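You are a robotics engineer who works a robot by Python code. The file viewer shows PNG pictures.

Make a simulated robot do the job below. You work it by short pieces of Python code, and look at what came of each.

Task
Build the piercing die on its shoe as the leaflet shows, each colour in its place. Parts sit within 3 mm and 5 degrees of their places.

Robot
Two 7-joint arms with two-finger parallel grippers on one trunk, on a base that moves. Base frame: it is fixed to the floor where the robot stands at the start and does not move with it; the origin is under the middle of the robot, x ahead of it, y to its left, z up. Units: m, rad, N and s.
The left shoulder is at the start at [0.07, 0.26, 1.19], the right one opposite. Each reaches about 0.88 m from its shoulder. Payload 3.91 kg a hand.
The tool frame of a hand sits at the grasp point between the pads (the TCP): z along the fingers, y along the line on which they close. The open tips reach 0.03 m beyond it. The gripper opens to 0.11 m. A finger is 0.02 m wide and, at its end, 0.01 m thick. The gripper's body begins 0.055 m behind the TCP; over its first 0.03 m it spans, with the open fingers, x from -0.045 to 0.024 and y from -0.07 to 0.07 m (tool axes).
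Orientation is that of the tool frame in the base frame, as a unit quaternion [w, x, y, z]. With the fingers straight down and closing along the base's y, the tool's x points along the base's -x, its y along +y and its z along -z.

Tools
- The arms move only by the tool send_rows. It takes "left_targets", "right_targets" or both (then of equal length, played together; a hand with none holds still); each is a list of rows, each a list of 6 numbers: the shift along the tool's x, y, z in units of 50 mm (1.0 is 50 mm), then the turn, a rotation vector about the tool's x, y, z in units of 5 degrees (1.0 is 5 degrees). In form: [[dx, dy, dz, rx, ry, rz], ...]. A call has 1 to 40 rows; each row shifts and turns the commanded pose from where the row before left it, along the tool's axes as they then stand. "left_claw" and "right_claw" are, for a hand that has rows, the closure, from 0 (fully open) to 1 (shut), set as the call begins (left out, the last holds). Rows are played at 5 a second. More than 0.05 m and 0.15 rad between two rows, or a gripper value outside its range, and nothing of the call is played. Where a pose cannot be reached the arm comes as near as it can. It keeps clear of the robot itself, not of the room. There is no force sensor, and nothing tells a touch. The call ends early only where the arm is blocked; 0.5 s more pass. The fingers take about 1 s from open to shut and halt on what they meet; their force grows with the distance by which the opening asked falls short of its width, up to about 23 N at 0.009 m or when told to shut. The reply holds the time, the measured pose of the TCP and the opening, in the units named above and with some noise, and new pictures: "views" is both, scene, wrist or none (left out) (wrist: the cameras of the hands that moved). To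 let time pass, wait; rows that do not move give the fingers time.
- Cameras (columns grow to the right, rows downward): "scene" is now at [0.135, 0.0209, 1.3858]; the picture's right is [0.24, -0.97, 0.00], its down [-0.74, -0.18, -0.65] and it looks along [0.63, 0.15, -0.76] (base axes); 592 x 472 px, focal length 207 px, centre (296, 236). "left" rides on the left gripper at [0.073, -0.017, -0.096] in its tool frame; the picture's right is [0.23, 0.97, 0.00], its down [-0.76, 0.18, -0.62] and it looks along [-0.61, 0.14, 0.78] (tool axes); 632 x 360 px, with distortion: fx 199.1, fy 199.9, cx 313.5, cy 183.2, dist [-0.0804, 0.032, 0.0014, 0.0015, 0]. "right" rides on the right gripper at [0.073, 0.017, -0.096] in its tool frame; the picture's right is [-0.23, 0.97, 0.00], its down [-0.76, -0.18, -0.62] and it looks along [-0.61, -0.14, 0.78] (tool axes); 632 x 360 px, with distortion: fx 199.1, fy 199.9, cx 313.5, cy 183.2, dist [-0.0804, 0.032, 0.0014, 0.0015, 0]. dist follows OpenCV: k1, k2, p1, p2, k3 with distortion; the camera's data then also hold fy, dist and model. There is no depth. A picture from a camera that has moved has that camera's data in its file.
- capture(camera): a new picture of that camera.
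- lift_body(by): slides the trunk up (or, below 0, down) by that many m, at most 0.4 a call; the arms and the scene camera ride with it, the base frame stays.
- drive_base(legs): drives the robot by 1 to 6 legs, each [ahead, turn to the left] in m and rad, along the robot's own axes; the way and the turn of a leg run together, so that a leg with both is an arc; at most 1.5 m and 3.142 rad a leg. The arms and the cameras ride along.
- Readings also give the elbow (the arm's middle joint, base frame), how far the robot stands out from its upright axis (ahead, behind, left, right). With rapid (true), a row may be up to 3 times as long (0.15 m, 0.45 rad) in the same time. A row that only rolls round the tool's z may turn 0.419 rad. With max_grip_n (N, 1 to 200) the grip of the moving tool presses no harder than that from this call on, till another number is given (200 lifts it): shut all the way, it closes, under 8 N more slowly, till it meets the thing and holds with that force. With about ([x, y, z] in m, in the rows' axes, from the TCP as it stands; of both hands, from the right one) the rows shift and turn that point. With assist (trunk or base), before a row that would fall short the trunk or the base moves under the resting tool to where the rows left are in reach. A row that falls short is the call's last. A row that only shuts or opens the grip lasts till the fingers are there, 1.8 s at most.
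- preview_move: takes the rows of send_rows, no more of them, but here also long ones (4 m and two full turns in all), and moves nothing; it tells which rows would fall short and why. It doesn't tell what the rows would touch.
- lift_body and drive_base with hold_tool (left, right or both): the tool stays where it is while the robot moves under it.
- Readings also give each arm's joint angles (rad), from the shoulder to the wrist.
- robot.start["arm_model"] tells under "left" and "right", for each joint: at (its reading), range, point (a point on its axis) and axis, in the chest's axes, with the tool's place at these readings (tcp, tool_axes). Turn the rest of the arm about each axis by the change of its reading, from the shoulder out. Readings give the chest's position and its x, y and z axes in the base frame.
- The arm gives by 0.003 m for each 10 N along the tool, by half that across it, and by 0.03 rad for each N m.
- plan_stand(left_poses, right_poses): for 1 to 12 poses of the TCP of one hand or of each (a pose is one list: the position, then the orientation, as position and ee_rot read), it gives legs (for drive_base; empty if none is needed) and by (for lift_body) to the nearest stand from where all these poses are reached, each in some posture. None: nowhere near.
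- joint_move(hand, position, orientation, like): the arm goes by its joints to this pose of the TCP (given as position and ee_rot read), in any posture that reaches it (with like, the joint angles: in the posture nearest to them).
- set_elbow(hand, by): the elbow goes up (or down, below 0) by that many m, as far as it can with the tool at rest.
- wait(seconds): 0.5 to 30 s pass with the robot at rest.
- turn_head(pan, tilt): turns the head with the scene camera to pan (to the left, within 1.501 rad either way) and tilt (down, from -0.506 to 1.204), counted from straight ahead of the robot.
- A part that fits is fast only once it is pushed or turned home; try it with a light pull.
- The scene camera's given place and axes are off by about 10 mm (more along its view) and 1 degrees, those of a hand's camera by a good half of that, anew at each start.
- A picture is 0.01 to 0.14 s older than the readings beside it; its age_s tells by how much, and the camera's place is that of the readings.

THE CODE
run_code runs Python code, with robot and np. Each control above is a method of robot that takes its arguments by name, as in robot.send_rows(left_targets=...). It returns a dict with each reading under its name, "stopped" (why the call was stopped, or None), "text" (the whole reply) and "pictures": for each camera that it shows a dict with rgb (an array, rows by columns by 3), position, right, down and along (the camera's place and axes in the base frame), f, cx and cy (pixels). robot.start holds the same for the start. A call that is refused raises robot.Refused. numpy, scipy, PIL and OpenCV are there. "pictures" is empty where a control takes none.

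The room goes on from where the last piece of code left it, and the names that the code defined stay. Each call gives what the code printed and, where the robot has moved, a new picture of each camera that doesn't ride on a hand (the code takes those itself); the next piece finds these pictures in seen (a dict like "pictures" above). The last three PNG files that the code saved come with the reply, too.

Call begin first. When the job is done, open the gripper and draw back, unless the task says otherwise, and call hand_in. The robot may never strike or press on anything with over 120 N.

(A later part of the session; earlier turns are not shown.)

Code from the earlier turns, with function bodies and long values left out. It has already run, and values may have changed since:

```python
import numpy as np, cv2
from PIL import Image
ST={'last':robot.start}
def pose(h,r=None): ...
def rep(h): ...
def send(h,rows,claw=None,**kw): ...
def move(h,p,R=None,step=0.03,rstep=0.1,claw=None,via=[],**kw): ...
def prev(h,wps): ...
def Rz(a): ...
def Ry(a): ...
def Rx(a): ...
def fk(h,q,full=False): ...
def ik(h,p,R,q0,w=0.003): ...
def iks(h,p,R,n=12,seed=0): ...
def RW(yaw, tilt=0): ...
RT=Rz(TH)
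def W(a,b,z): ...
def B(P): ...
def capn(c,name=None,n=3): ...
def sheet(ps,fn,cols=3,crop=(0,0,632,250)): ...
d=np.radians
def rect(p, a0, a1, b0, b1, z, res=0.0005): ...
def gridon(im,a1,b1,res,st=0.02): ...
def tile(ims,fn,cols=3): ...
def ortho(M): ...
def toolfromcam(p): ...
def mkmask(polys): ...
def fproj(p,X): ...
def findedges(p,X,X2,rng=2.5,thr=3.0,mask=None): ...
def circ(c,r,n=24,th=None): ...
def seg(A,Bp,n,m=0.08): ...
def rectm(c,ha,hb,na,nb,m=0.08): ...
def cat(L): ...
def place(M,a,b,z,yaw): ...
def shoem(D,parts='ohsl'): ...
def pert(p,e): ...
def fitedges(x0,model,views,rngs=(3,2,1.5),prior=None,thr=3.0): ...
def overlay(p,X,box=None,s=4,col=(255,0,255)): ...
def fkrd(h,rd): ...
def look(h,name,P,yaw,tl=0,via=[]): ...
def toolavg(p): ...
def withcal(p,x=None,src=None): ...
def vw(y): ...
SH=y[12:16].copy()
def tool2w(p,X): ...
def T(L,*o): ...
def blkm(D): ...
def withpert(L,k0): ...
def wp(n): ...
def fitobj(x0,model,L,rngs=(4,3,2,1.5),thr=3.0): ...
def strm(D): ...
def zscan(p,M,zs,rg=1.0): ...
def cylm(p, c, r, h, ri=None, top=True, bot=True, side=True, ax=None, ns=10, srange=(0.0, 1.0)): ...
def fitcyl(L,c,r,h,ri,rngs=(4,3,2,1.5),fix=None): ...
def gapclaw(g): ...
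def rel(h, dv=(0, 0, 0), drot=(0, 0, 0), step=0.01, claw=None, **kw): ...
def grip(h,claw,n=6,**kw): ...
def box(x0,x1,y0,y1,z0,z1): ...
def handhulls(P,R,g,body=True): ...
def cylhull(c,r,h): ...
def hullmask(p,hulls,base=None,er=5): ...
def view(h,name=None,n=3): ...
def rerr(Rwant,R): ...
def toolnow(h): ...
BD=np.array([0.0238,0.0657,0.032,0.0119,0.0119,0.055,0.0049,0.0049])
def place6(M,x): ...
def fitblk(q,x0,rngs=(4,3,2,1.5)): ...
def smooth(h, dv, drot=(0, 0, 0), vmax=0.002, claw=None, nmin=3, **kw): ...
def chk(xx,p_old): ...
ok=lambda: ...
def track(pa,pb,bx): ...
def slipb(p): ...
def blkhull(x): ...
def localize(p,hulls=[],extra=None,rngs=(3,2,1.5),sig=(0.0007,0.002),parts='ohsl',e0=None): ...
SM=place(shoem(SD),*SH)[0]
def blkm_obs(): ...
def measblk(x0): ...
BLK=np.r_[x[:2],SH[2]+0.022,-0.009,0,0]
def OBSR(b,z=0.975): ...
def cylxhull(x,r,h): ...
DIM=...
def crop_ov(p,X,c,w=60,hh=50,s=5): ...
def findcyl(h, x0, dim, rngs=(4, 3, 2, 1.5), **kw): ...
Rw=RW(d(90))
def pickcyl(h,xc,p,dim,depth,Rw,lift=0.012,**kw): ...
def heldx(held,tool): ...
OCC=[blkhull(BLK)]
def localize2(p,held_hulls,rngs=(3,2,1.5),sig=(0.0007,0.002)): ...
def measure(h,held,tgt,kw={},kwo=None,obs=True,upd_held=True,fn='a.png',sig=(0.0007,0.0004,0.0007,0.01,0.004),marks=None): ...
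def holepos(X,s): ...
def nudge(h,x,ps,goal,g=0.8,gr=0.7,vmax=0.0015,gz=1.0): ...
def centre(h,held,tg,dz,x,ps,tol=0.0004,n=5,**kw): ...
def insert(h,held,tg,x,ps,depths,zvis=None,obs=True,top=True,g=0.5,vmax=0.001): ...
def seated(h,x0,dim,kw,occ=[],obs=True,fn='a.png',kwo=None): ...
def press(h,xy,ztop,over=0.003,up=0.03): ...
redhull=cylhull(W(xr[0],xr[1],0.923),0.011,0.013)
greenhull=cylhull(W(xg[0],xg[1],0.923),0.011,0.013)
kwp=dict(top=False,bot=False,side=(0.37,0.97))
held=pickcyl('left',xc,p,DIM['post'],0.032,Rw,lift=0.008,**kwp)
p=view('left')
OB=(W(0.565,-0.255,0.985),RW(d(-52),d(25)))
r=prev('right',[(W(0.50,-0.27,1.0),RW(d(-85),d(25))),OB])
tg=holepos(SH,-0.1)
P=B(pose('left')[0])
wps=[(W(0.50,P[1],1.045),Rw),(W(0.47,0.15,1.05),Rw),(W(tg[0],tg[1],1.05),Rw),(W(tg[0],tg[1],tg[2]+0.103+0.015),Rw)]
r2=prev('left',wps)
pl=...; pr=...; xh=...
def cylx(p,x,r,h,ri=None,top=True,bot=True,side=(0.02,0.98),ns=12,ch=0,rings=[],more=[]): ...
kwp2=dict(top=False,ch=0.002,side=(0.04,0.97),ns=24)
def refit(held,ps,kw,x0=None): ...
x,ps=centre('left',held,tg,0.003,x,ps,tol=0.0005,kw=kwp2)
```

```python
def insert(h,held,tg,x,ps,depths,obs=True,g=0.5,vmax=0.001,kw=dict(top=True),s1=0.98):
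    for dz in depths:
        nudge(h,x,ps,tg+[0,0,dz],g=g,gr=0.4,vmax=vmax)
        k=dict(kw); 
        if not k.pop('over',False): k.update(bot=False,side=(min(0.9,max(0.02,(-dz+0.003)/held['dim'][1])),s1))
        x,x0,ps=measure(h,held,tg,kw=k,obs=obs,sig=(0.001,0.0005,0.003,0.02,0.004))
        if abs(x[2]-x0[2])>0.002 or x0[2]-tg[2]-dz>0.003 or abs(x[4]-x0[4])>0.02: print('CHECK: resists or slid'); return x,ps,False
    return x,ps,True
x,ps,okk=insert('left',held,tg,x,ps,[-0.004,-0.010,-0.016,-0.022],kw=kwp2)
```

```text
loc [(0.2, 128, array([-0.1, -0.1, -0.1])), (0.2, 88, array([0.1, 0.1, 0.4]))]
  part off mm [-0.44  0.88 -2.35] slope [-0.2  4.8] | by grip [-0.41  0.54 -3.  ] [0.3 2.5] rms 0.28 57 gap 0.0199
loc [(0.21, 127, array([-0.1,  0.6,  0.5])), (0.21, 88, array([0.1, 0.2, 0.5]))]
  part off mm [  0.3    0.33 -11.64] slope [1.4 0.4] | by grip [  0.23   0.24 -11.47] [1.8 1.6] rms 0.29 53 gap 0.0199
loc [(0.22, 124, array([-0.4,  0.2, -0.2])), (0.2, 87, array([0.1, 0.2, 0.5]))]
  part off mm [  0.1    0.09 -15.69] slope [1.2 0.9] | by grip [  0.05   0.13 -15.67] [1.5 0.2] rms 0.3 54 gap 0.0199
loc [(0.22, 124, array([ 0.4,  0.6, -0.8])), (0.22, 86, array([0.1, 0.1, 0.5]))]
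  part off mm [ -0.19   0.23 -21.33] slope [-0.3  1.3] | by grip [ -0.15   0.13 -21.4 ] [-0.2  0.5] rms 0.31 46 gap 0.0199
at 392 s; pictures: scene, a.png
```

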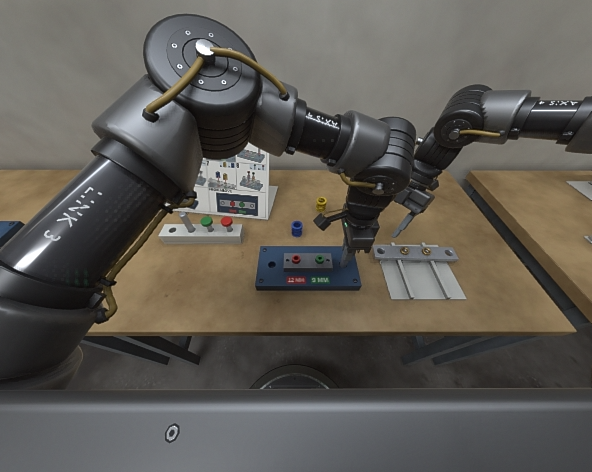

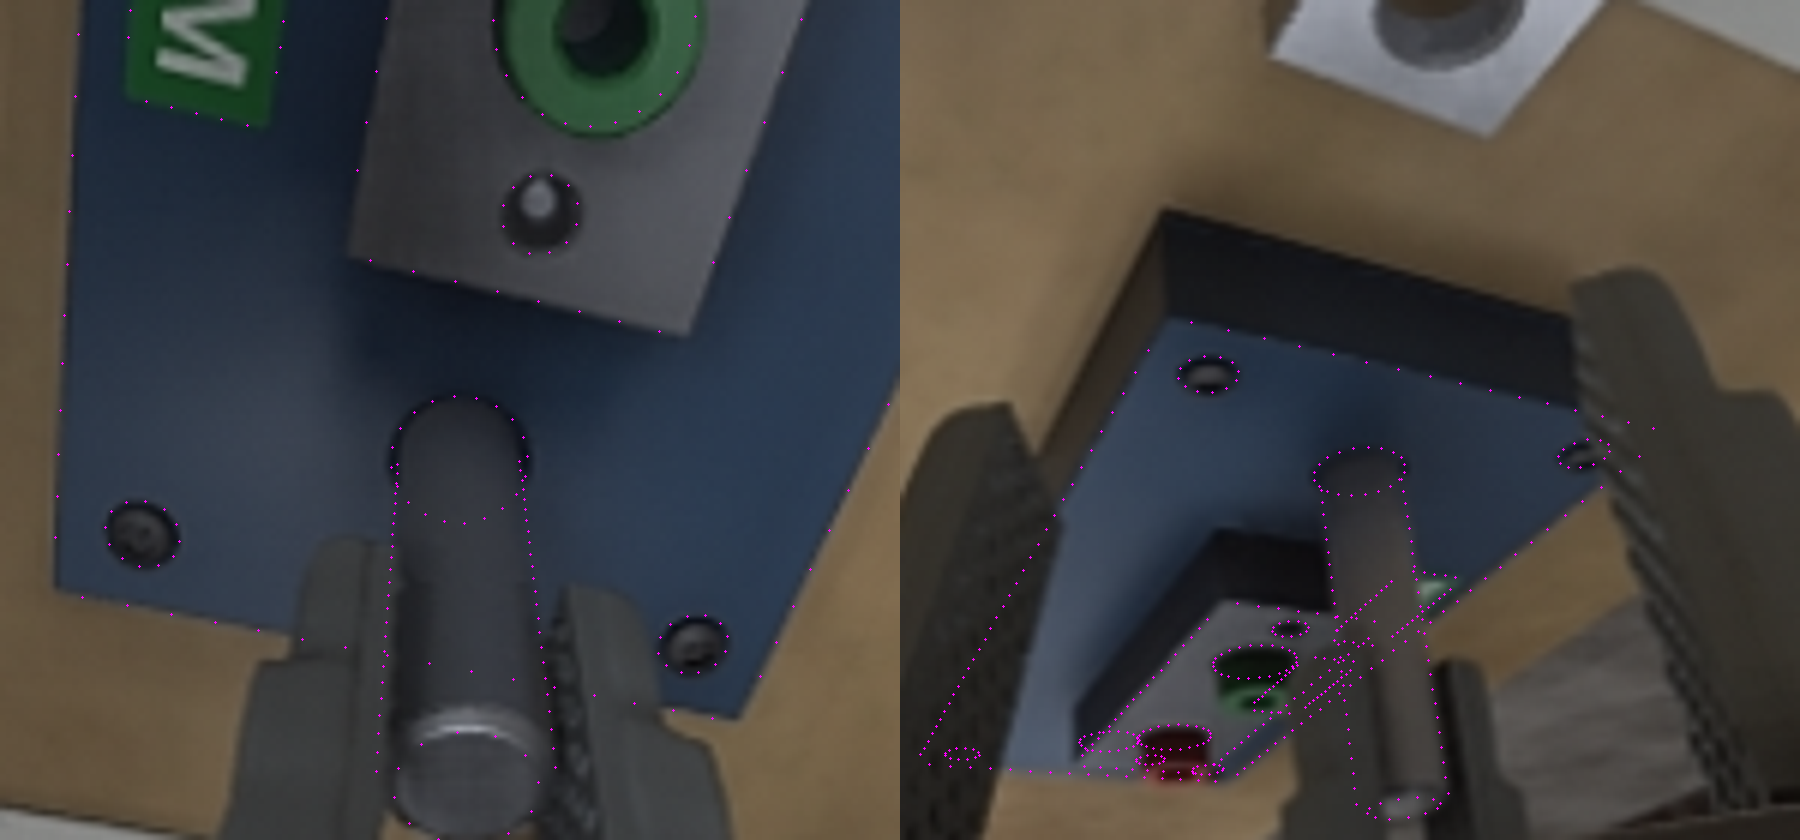

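```python
x,ps,okk=insert('left',held,tg,x,ps,[-0.0255,-0.029],kw=kwp2)
grip('left',gapclaw(0.045),5)
rel('left',(0,0,0.05),step=0.008)
DIM['post']=(0.0099,0.105,0.0079)
xpR,ps=seated('left',np.r_[tg[:2],x[2],0,0],DIM['post'],dict(top=False,bot=False,side=(0.3,0.96),ns=20),fn='b.png'); print('top',xpR[2]+0.105,'depth',SH[2]-xpR[2])
```

```text
loc [(0.21, 126, array([0.7, 0.2, 0. ])), (0.19, 80, array([0.1, 0.1, 0.4]))]
  part off mm [  0.07   0.03 -24.53] slope [-2.8  2.1] | by grip [  0.11   0.05 -24.83] [-2.5 -0.2] rms 0.29 41 gap 0.0199
loc [(0.2, 126, array([0.6, 0.2, 0. ])), (0.18, 79, array([ 0.4, -0.1, -0.1]))]
  part off mm [  0.01   0.28 -24.38] slope [-2.8  1.4] | by grip [ -0.     0.06 -24.84] [-2.4  0. ] rms 0.27 41 gap 0.0199
CHECK: resists or slid
gap 0.0448
loc [(0.2, 136, array([-0. , -0.5, -0.8])), (0.22, 88, array([ 0.1, -0.2,  0. ]))]
seated [ 0.4807 -0.137   0.8636 -0.0027  0.001 ] off mm [ 0.1  0.1 -0.6 -2.7  1. ] 0.27 101
top 0.9686133945146597 depth 0.024961837267725828
at 402 s; pictures: scene, a.png, b.png
```

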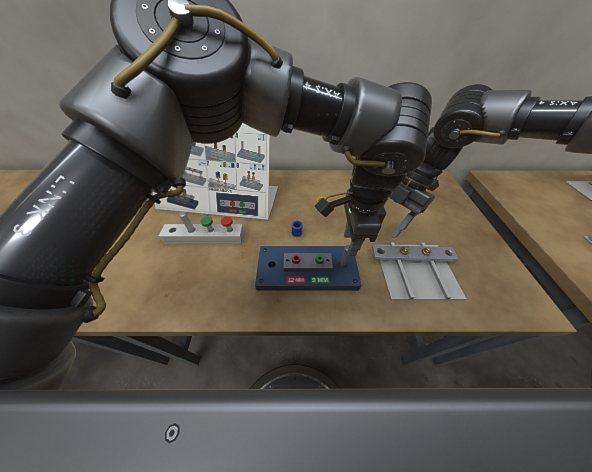

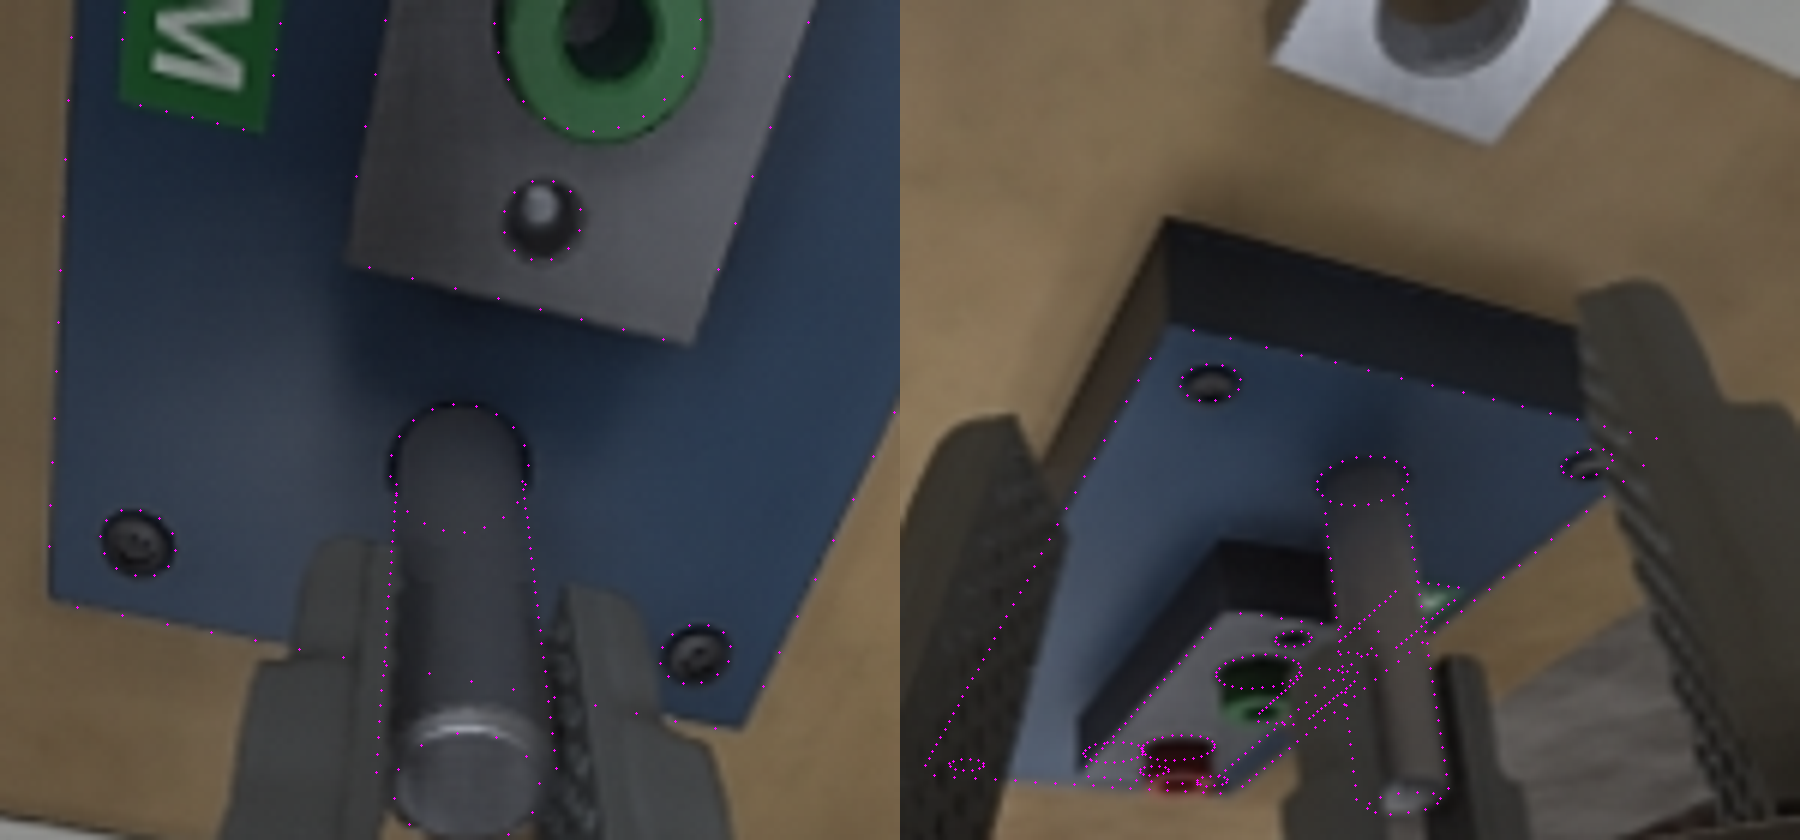

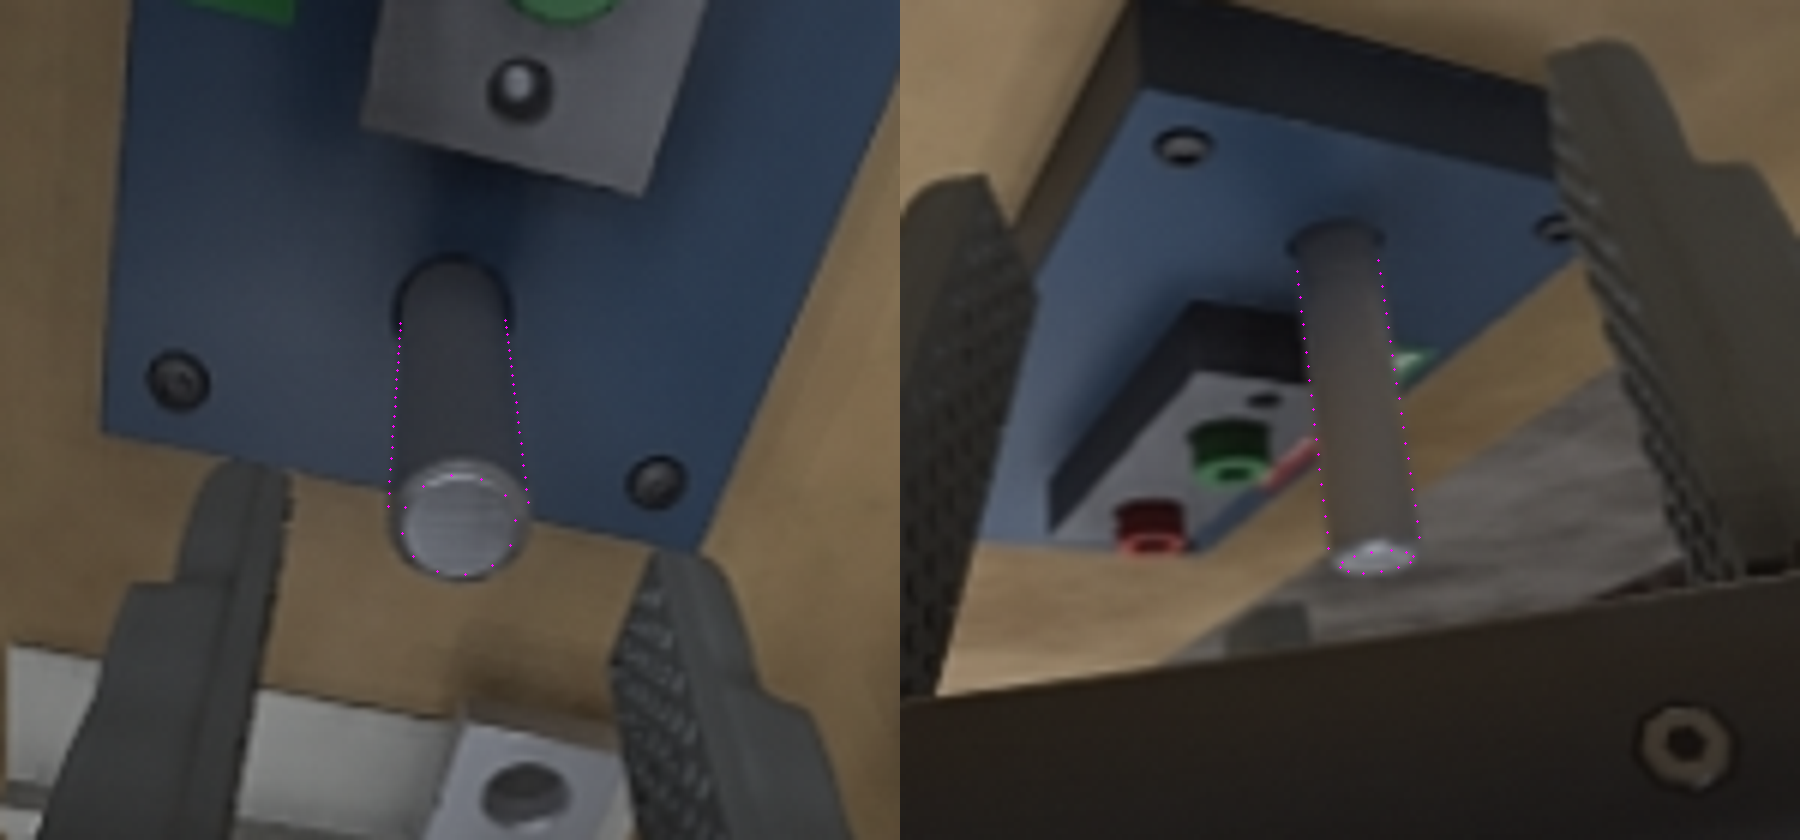

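```python
postRh=cylhull(W(xpR[0],xpR[1],0.969),0.0105,0.081)
OCC.append(postRh); EXTRA=[(place6(blkm(BD),BLK),[redhull,greenhull,postRh])]
move('left',W(0.6015,0.3237,1.025),Rw,via=[(W(0.48,-0.13,1.05),Rw),(W(0.50,0.20,1.05),Rw),(W(0.6015,0.3237,1.05),Rw)],claw=gapclaw(0.048),step=0.025)
xc,p,im=findcyl('left',np.array([0.6015,0.3237,0.865]),DIM['post'],**kwp); print(rerr(Rw,p['tool'][1]))
held=pickcyl('left',xc,p,DIM['post'],0.032,Rw,lift=0.008,**kwp)
OB=(W(0.57,-0.055,1.0),RW(d(-55),d(25)))
r=prev('right',[(W(0.58,-0.25,1.04),RW(d(-55),d(25))),(W(0.58,-0.07,1.04),RW(d(-55),d(25))),OB])
```

```text
part [0.6007 0.3232] 0.28 34 tool [0.6019 0.3221 1.021 ] diff mm [-1.1806  1.132 ]
[ 0.0019 -0.0024  0.0001]
part [0.6016 0.3244] 0.28 35 tool [0.6021 0.325  1.0054] diff mm [-0.4621 -0.588 ]
part [0.6016 0.3228] 0.27 34 tool [0.6001 0.3242 0.9708] diff mm [ 1.4848 -1.3412]
part [0.6016 0.3238] 0.24 34 tool [0.6014 0.3238 0.9682] diff mm [ 0.1741 -0.0558]
tilt [ 0.0036  0.0051 -0.0003]
gap 0.0257
gap 0.0198
part [0.6008 0.3232] 0.28 11 tool [0.6007 0.3231 0.9677] diff mm [0.1756 0.0921]
gap 0.0198 held [ 0.0004 -0.0003  0.1027] [-0.0035  0.0042 -1.    ]
every row is in reach
at 418 s; pictures: scene, a.png
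```

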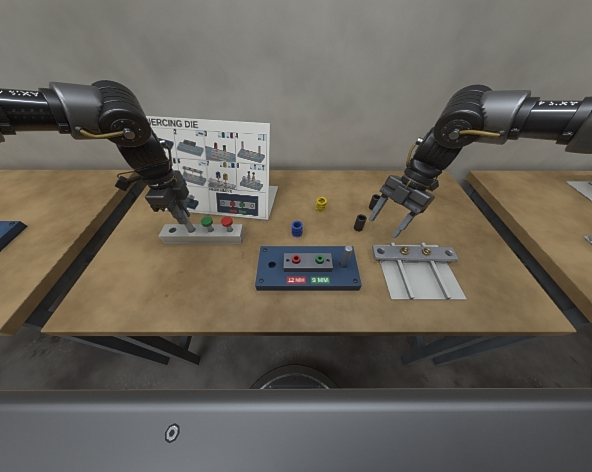

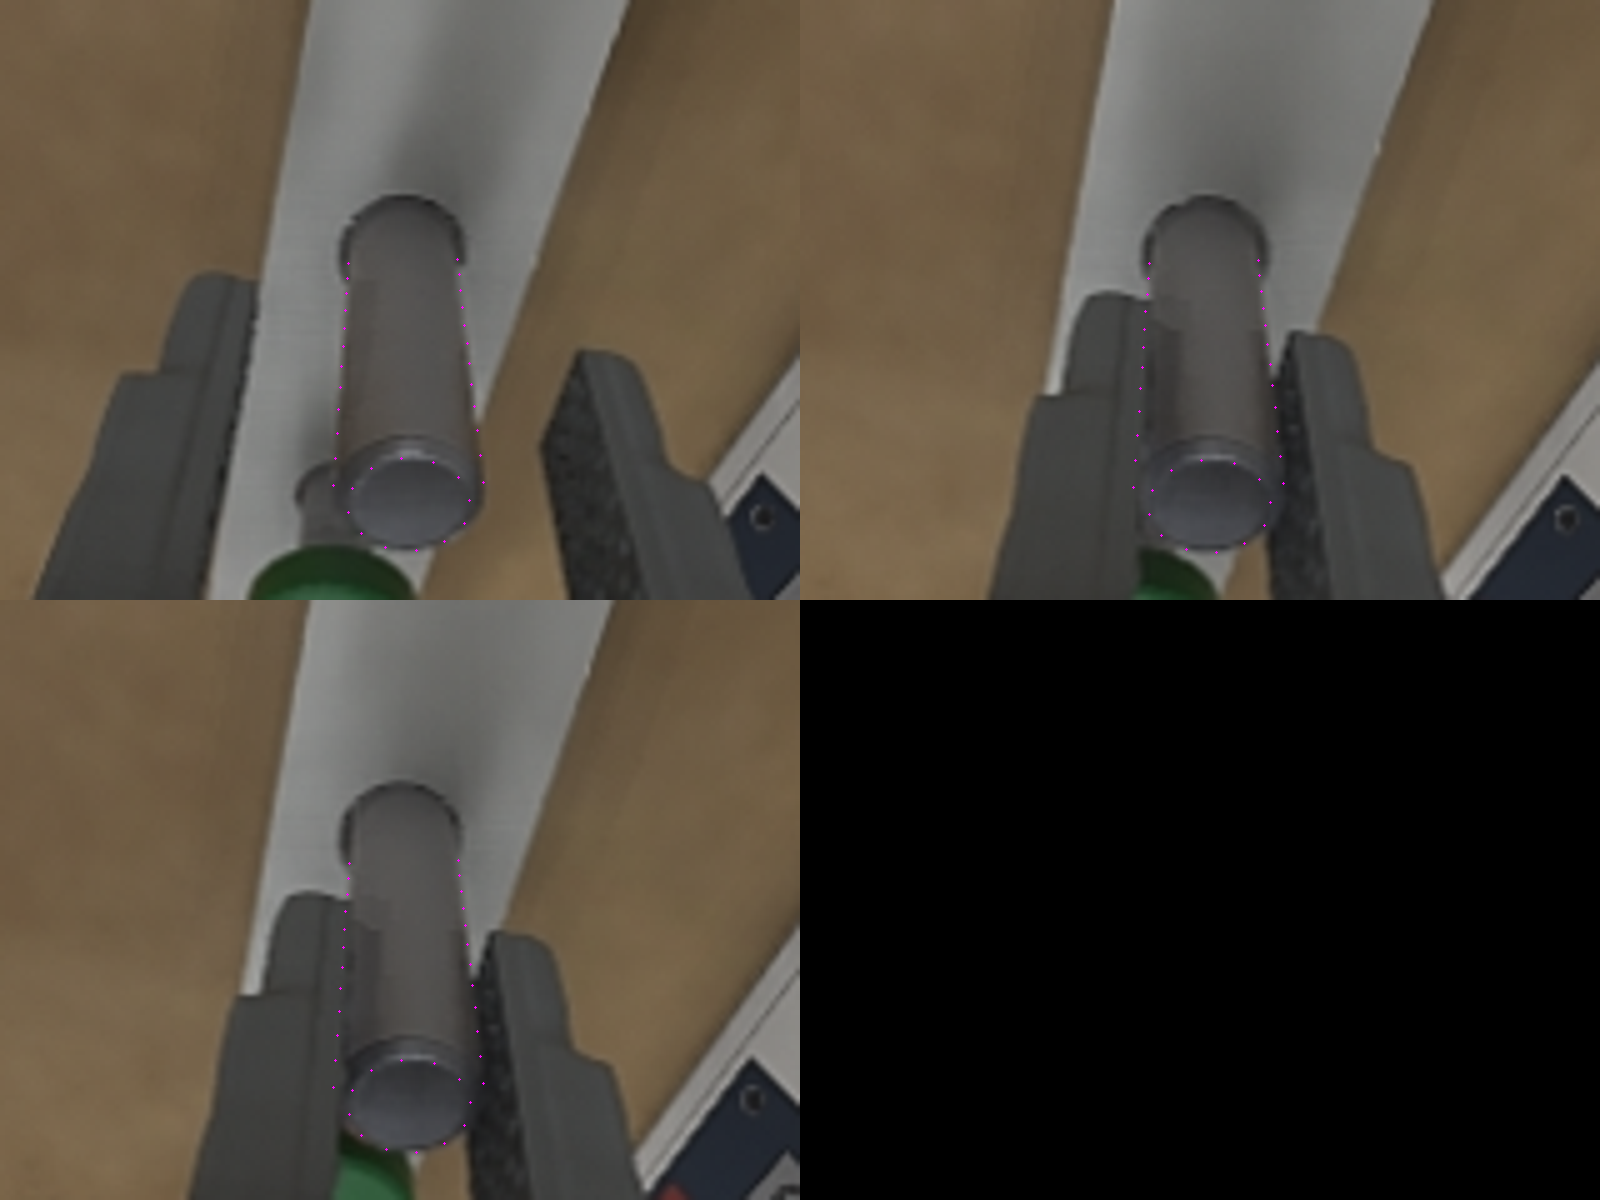

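```python
smooth('left',(0,0,0.04),vmax=0.002)
smooth('left',(0,0,0.028),vmax=0.004)
move('right',*OB,via=[(W(0.58,-0.25,1.04),RW(d(-55),d(25))),(W(0.58,-0.07,1.04),RW(d(-55),d(25)))],step=0.02)
tg=holepos(SH,0.1); print(tg)
P=B(pose('left')[0])
wps=[(W(0.50,P[1],1.045),Rw),(W(tg[0],tg[1],1.045),Rw),(W(tg[0],tg[1],tg[2]+0.103+0.015),Rw)]
move('left',*wps[-1],via=wps[:-1],step=0.01)
pl=localize2(view('left'),[]); pr=localize2(view('right'),[]); print(pl['loc'],pr['loc'])
refit(held,[pl,pr],kwp2)
x,x0,ps=measure('left',held,tg,kw=kwp2)
x,ps=centre('left',held,tg,0.003,x,ps,tol=0.0005,kw=kwp2)
```

```text
[0.4812 0.0628 0.8886]
(0.22, 140, array([-0.3, -0.1, -0. ])) (0.24, 175, array([0.1, 0.2, 0.2]))
[ 0.4787  0.065   0.8986  0.0062 -0.0024  0.0098  0.1085] [ 0.0005 -0.0015 -0.0044 -0.0009  0.0081 -0.0001  0.0035] 0.2573871538818927 88
[-0.0011  0.0003  0.1071] [ 0.0046  0.0033 -1.    ] top [-0.0006  0.0006 -0.0014]
loc [(0.17, 120, array([-0.1,  0. , -0.2])), (0.23, 165, array([0.1, 0.4, 0.2]))]
  part off mm [-2.36  2.06  9.99] slope [ 5.1 -1.7] | by grip [-2.29  2.15 10.03] [ 5.8 -2.2] rms 0.27 88 gap 0.0198
loc [(0.17, 119, array([ 0.3,  0.5, -0.3])), (0.24, 159, array([0.1, 0.4, 0.2]))]
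  part off mm [-1.58 -0.59  2.89] slope [ 4.2 -3.4] | by grip [-1.67 -0.26  3.47] [ 4.5 -2.4] rms 0.28 84 gap 0.0198
loc [(0.18, 122, array([ 0.7, -0.5, -0.4])), (0.24, 160, array([0.2, 0.3, 0.1]))]
  part off mm [-0.42 -0.54  3.69] slope [-3.8  7.4] | by grip [-0.53 -0.48  3.72] [-4.   6.5] rms 0.29 84 gap 0.0198
loc [(0.2, 120, array([ 0.6,  0.8, -0.1])), (0.24, 158, array([0.2, 0.3, 0.2]))]
  part off mm [ 0.14 -0.51  2.27] slope [-3.1 -3.6] | by grip [ 0.08 -0.37  2.44] [-2.5 -3. ] rms 0.25 84 gap 0.0198
loc [(0.18, 119, array([-0. ,  0.3, -0.8])), (0.23, 158, array([0.2, 0.3, 0.2]))]
  part off mm [0.07 0.77 3.41] slope [ 7.  -3.7] | by grip [0.04 0.8  3.43] [ 6.9 -3.5] rms 0.28 79 gap 0.0198
loc [(0.17, 120, array([ 0.2,  0.3, -0.7])), (0.24, 159, array([0.1, 0.3, 0.2]))]
  part off mm [ 0.77 -0.02  1.82] slope [-2.3  5.5] | by grip [0.76 0.31 2.32] [-1.4  6.5] rms 0.27 85 gap 0.0198
at 452 s; pictures: scene, b.png, a.png
```

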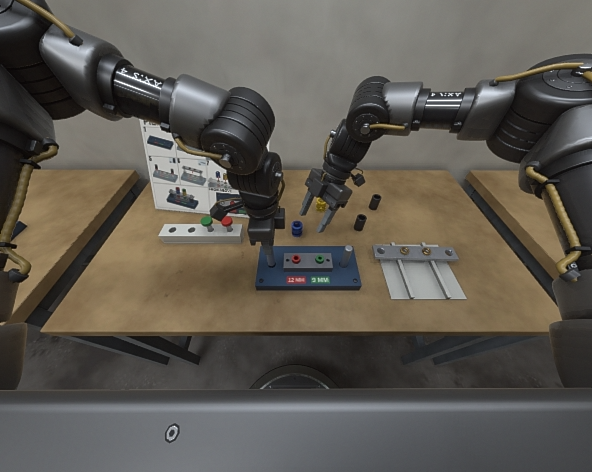

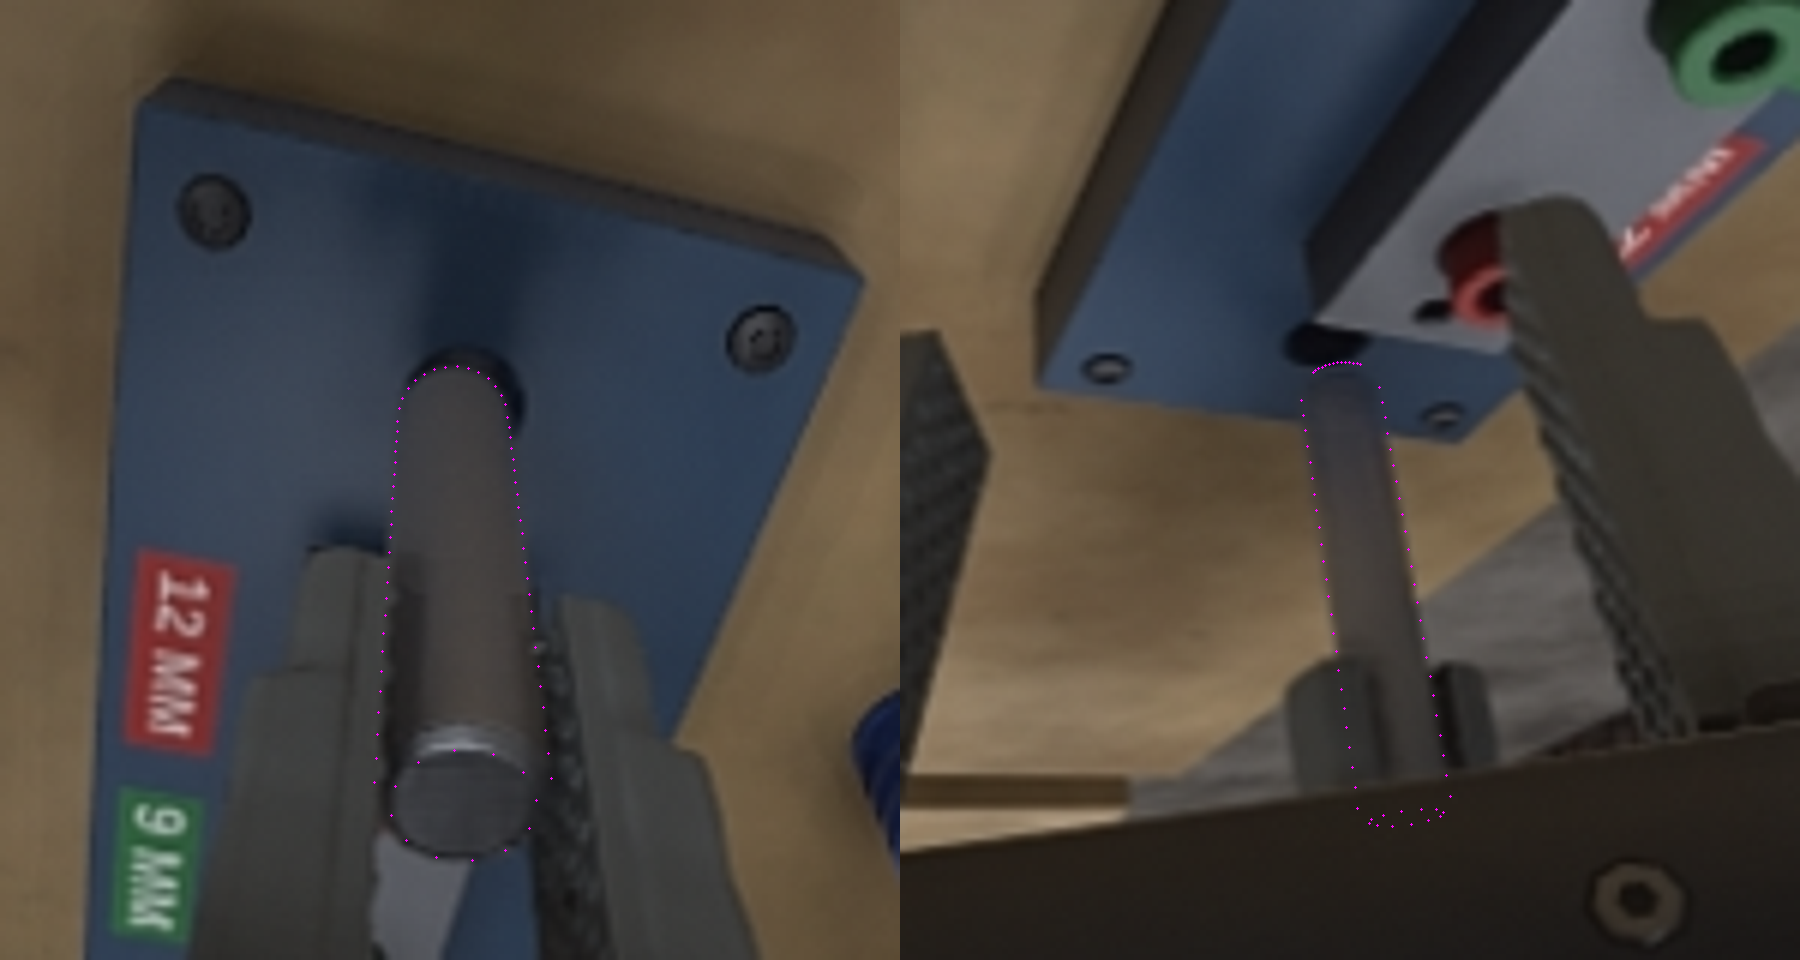

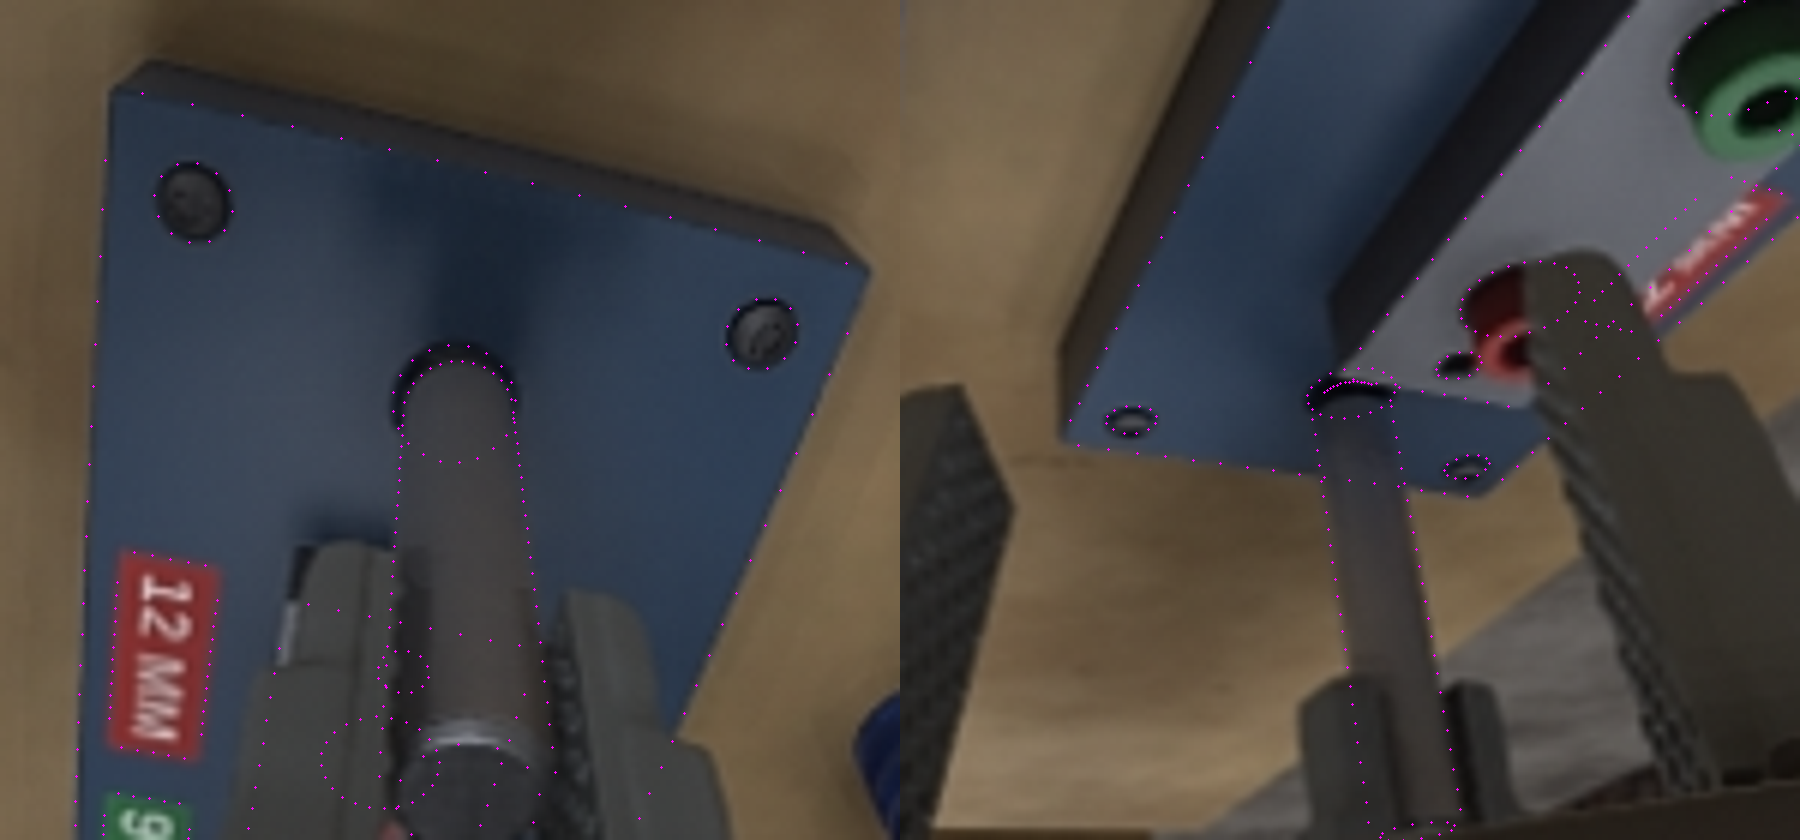

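```python
def nudge(h,x,ps,goal,g=0.8,gr=0.6,vmax=0.0015,gz=1.0,dead=0.008):
    rot=np.array([x[4],-x[3],0])*gr*(np.abs([x[4],x[3],0])>dead)
    dv=(np.array(goal)-x[:3])*[g,g,gz]-np.cross(rot,x[:3]-B(ps[0]['tool'][0]))
    return smooth(h,dv,rot,vmax=vmax)
held['dim']=DIM['post']; held['c']=held['c']+held['u']*0.0032
kwo=dict(kwp2,bot=False,side=(0.12,0.97))
x,x0,ps=measure('left',held,tg,kw=kwp2,kwo=kwo,sig=(0.002,0.001,0.001,0.01,0.005))
P,R=ps[0]['tool']; u=RT@np.array([x[3],x[4],1]); held.update(c=R.T@(W(*x[:3])-P),u=R.T@u/np.linalg.norm(u)); print(held['c'],held['u'])
x,ps=centre('left',held,tg,0.003,x,ps,tol=0.0006,n=3,kw=kwp2,kwo=kwo)
```

```text
loc [(0.17, 123, array([ 0.1,  0.3, -0.5])), (0.23, 157, array([0.1, 0.4, 0.2]))]
  part off mm [0.32 1.03 5.91] slope [-1.8 -1.6] | by grip [0.63 0.11 5.7 ] [-1.4  6.6] rms 0.27 73 gap 0.0198
[-0.0001 -0.      0.1036] [-0.0035  0.003  -1.    ]
loc [(0.18, 119, array([0.2, 0.1, 0. ])), (0.24, 158, array([0.1, 0.3, 0.1]))]
  part off mm [-0.96  0.1   3.59] slope [-3.3 -3.7] | by grip [-1.    0.09  3.68] [-3.  -1.8] rms 0.24 72 gap 0.0198
loc [(0.17, 119, array([ 0.7, -0.1, -0.1])), (0.23, 158, array([0.1, 0.4, 0.2]))]
  part off mm [ 0.42 -0.18  2.21] slope [-4.3 -5.7] | by grip [ 0.39 -0.21  2.38] [-2.8 -2.4] rms 0.26 73 gap 0.0198
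at 457 s; pictures: scene, a.png
```

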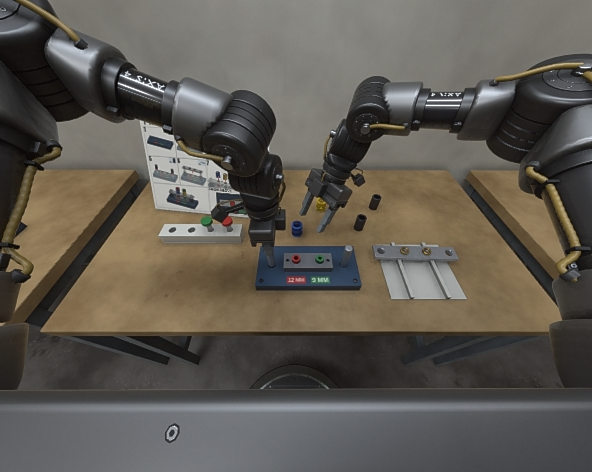

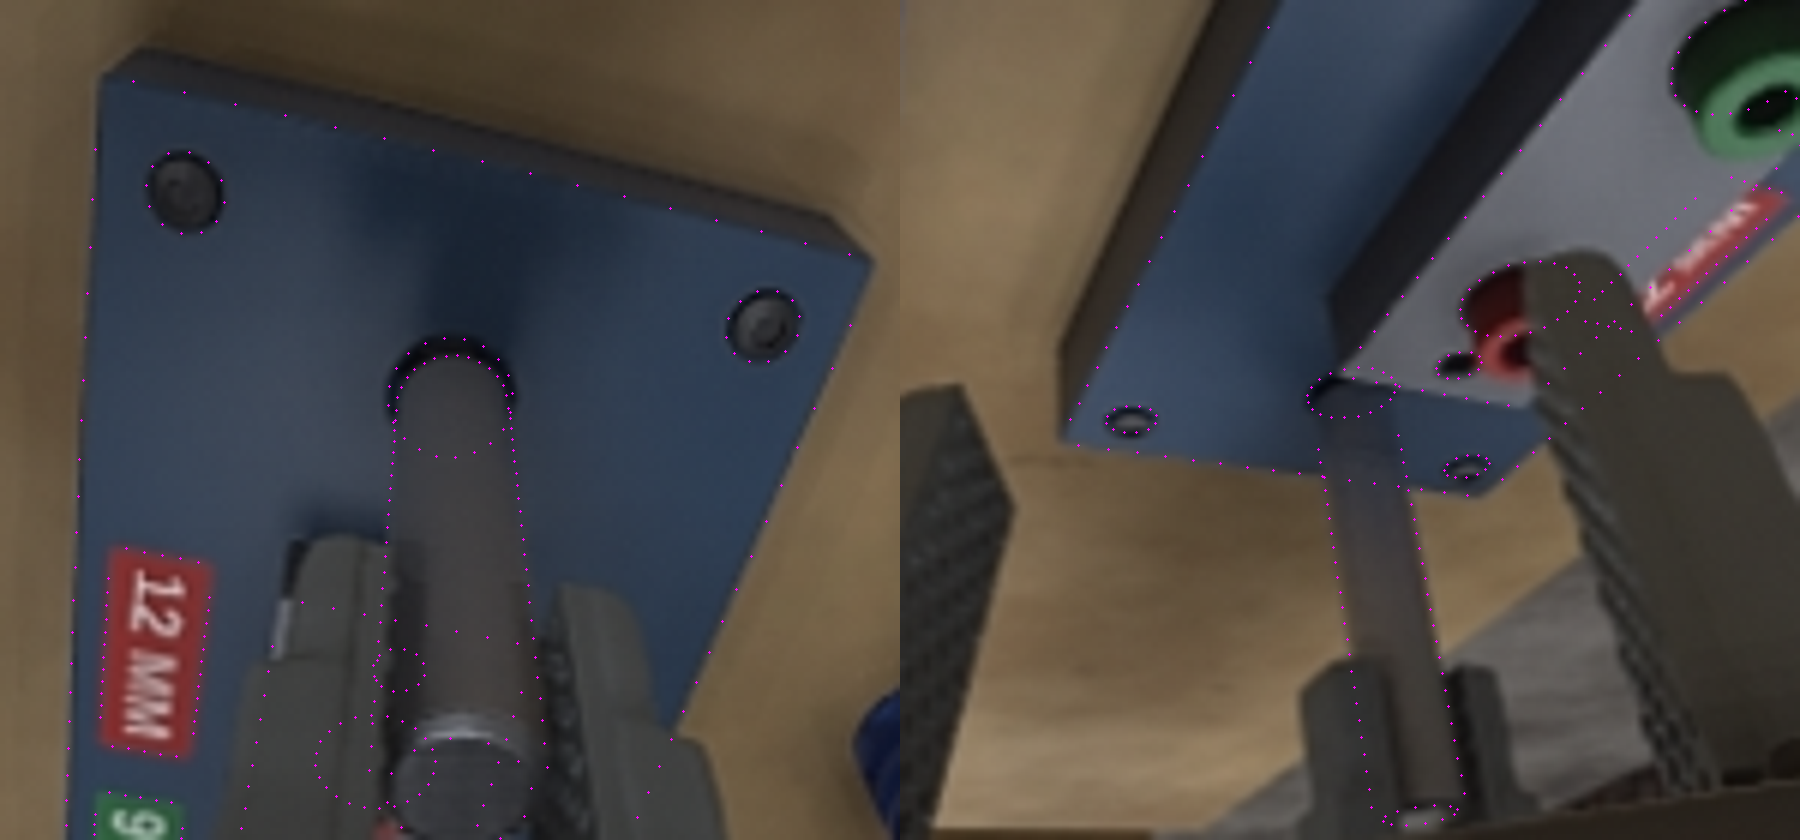

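```python
x,ps,okk=insert('left',held,tg,x,ps,[-0.004,-0.011,-0.018,-0.0255],kw=kwp2)
if x[2]-tg[2]<-0.022:
    grip('left',gapclaw(0.045),5)
    rel('left',(0,0,0.05),step=0.008)
    xpL,ps=seated('left',np.r_[tg[:2],SH[2]-0.025,0,0],DIM['post'],dict(top=False,bot=False,side=(0.3,0.96),ns=20),fn='b.png'); print('top',xpL[2]+0.105,'depth',SH[2]-xpL[2])
```

```text
loc [(0.18, 118, array([ 0.1, -0.3,  0.5])), (0.24, 156, array([0.2, 0.3, 0.1]))]
  part off mm [ 0.18  0.15 -2.65] slope [-2.1 -5.2] | by grip [ 0.11 -0.1  -2.84] [-1.3 -3.2] rms 0.3 57 gap 0.0198
loc [(0.18, 114, array([ 0.3,  0.2, -0.3])), (0.25, 156, array([0.1, 0.4, 0.2]))]
  part off mm [  0.06   0.05 -11.25] slope [-2.3 -7.5] | by grip [  0.03  -0.14 -11.56] [-2.3 -7.3] rms 0.28 55 gap 0.0198
loc [(0.2, 108, array([ 0.6, -0.2, -0.1])), (0.24, 155, array([0.2, 0.4, 0.2]))]
  part off mm [  0.22   0.28 -18.44] slope [-2.  -4.2] | by grip [  0.2    0.01 -18.67] [-1.9 -3. ] rms 0.32 49 gap 0.0198
loc [(0.2, 106, array([ 0.8,  0.7, -0.6])), (0.25, 156, array([0.1, 0.3, 0.2]))]
  part off mm [ -0.01  -0.17 -24.68] slope [-3.3 -0.7] | by grip [  0.11  -0.2  -25.13] [-3.1 -3. ] rms 0.35 43 gap 0.0198
gap 0.0448
loc [(0.21, 103, array([ 0.6,  0.2, -0.2])), (0.23, 154, array([0.1, 0.2, 0.3]))]
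seated [ 0.4816  0.0632  0.8628 -0.0024 -0.    ] off mm [ 0.4  0.3 -0.8 -2.4 -0. ] 0.29 102
top 0.9677787541551288 depth 0.025796477627256675
at 475 s; pictures: scene, a.png, b.png
```

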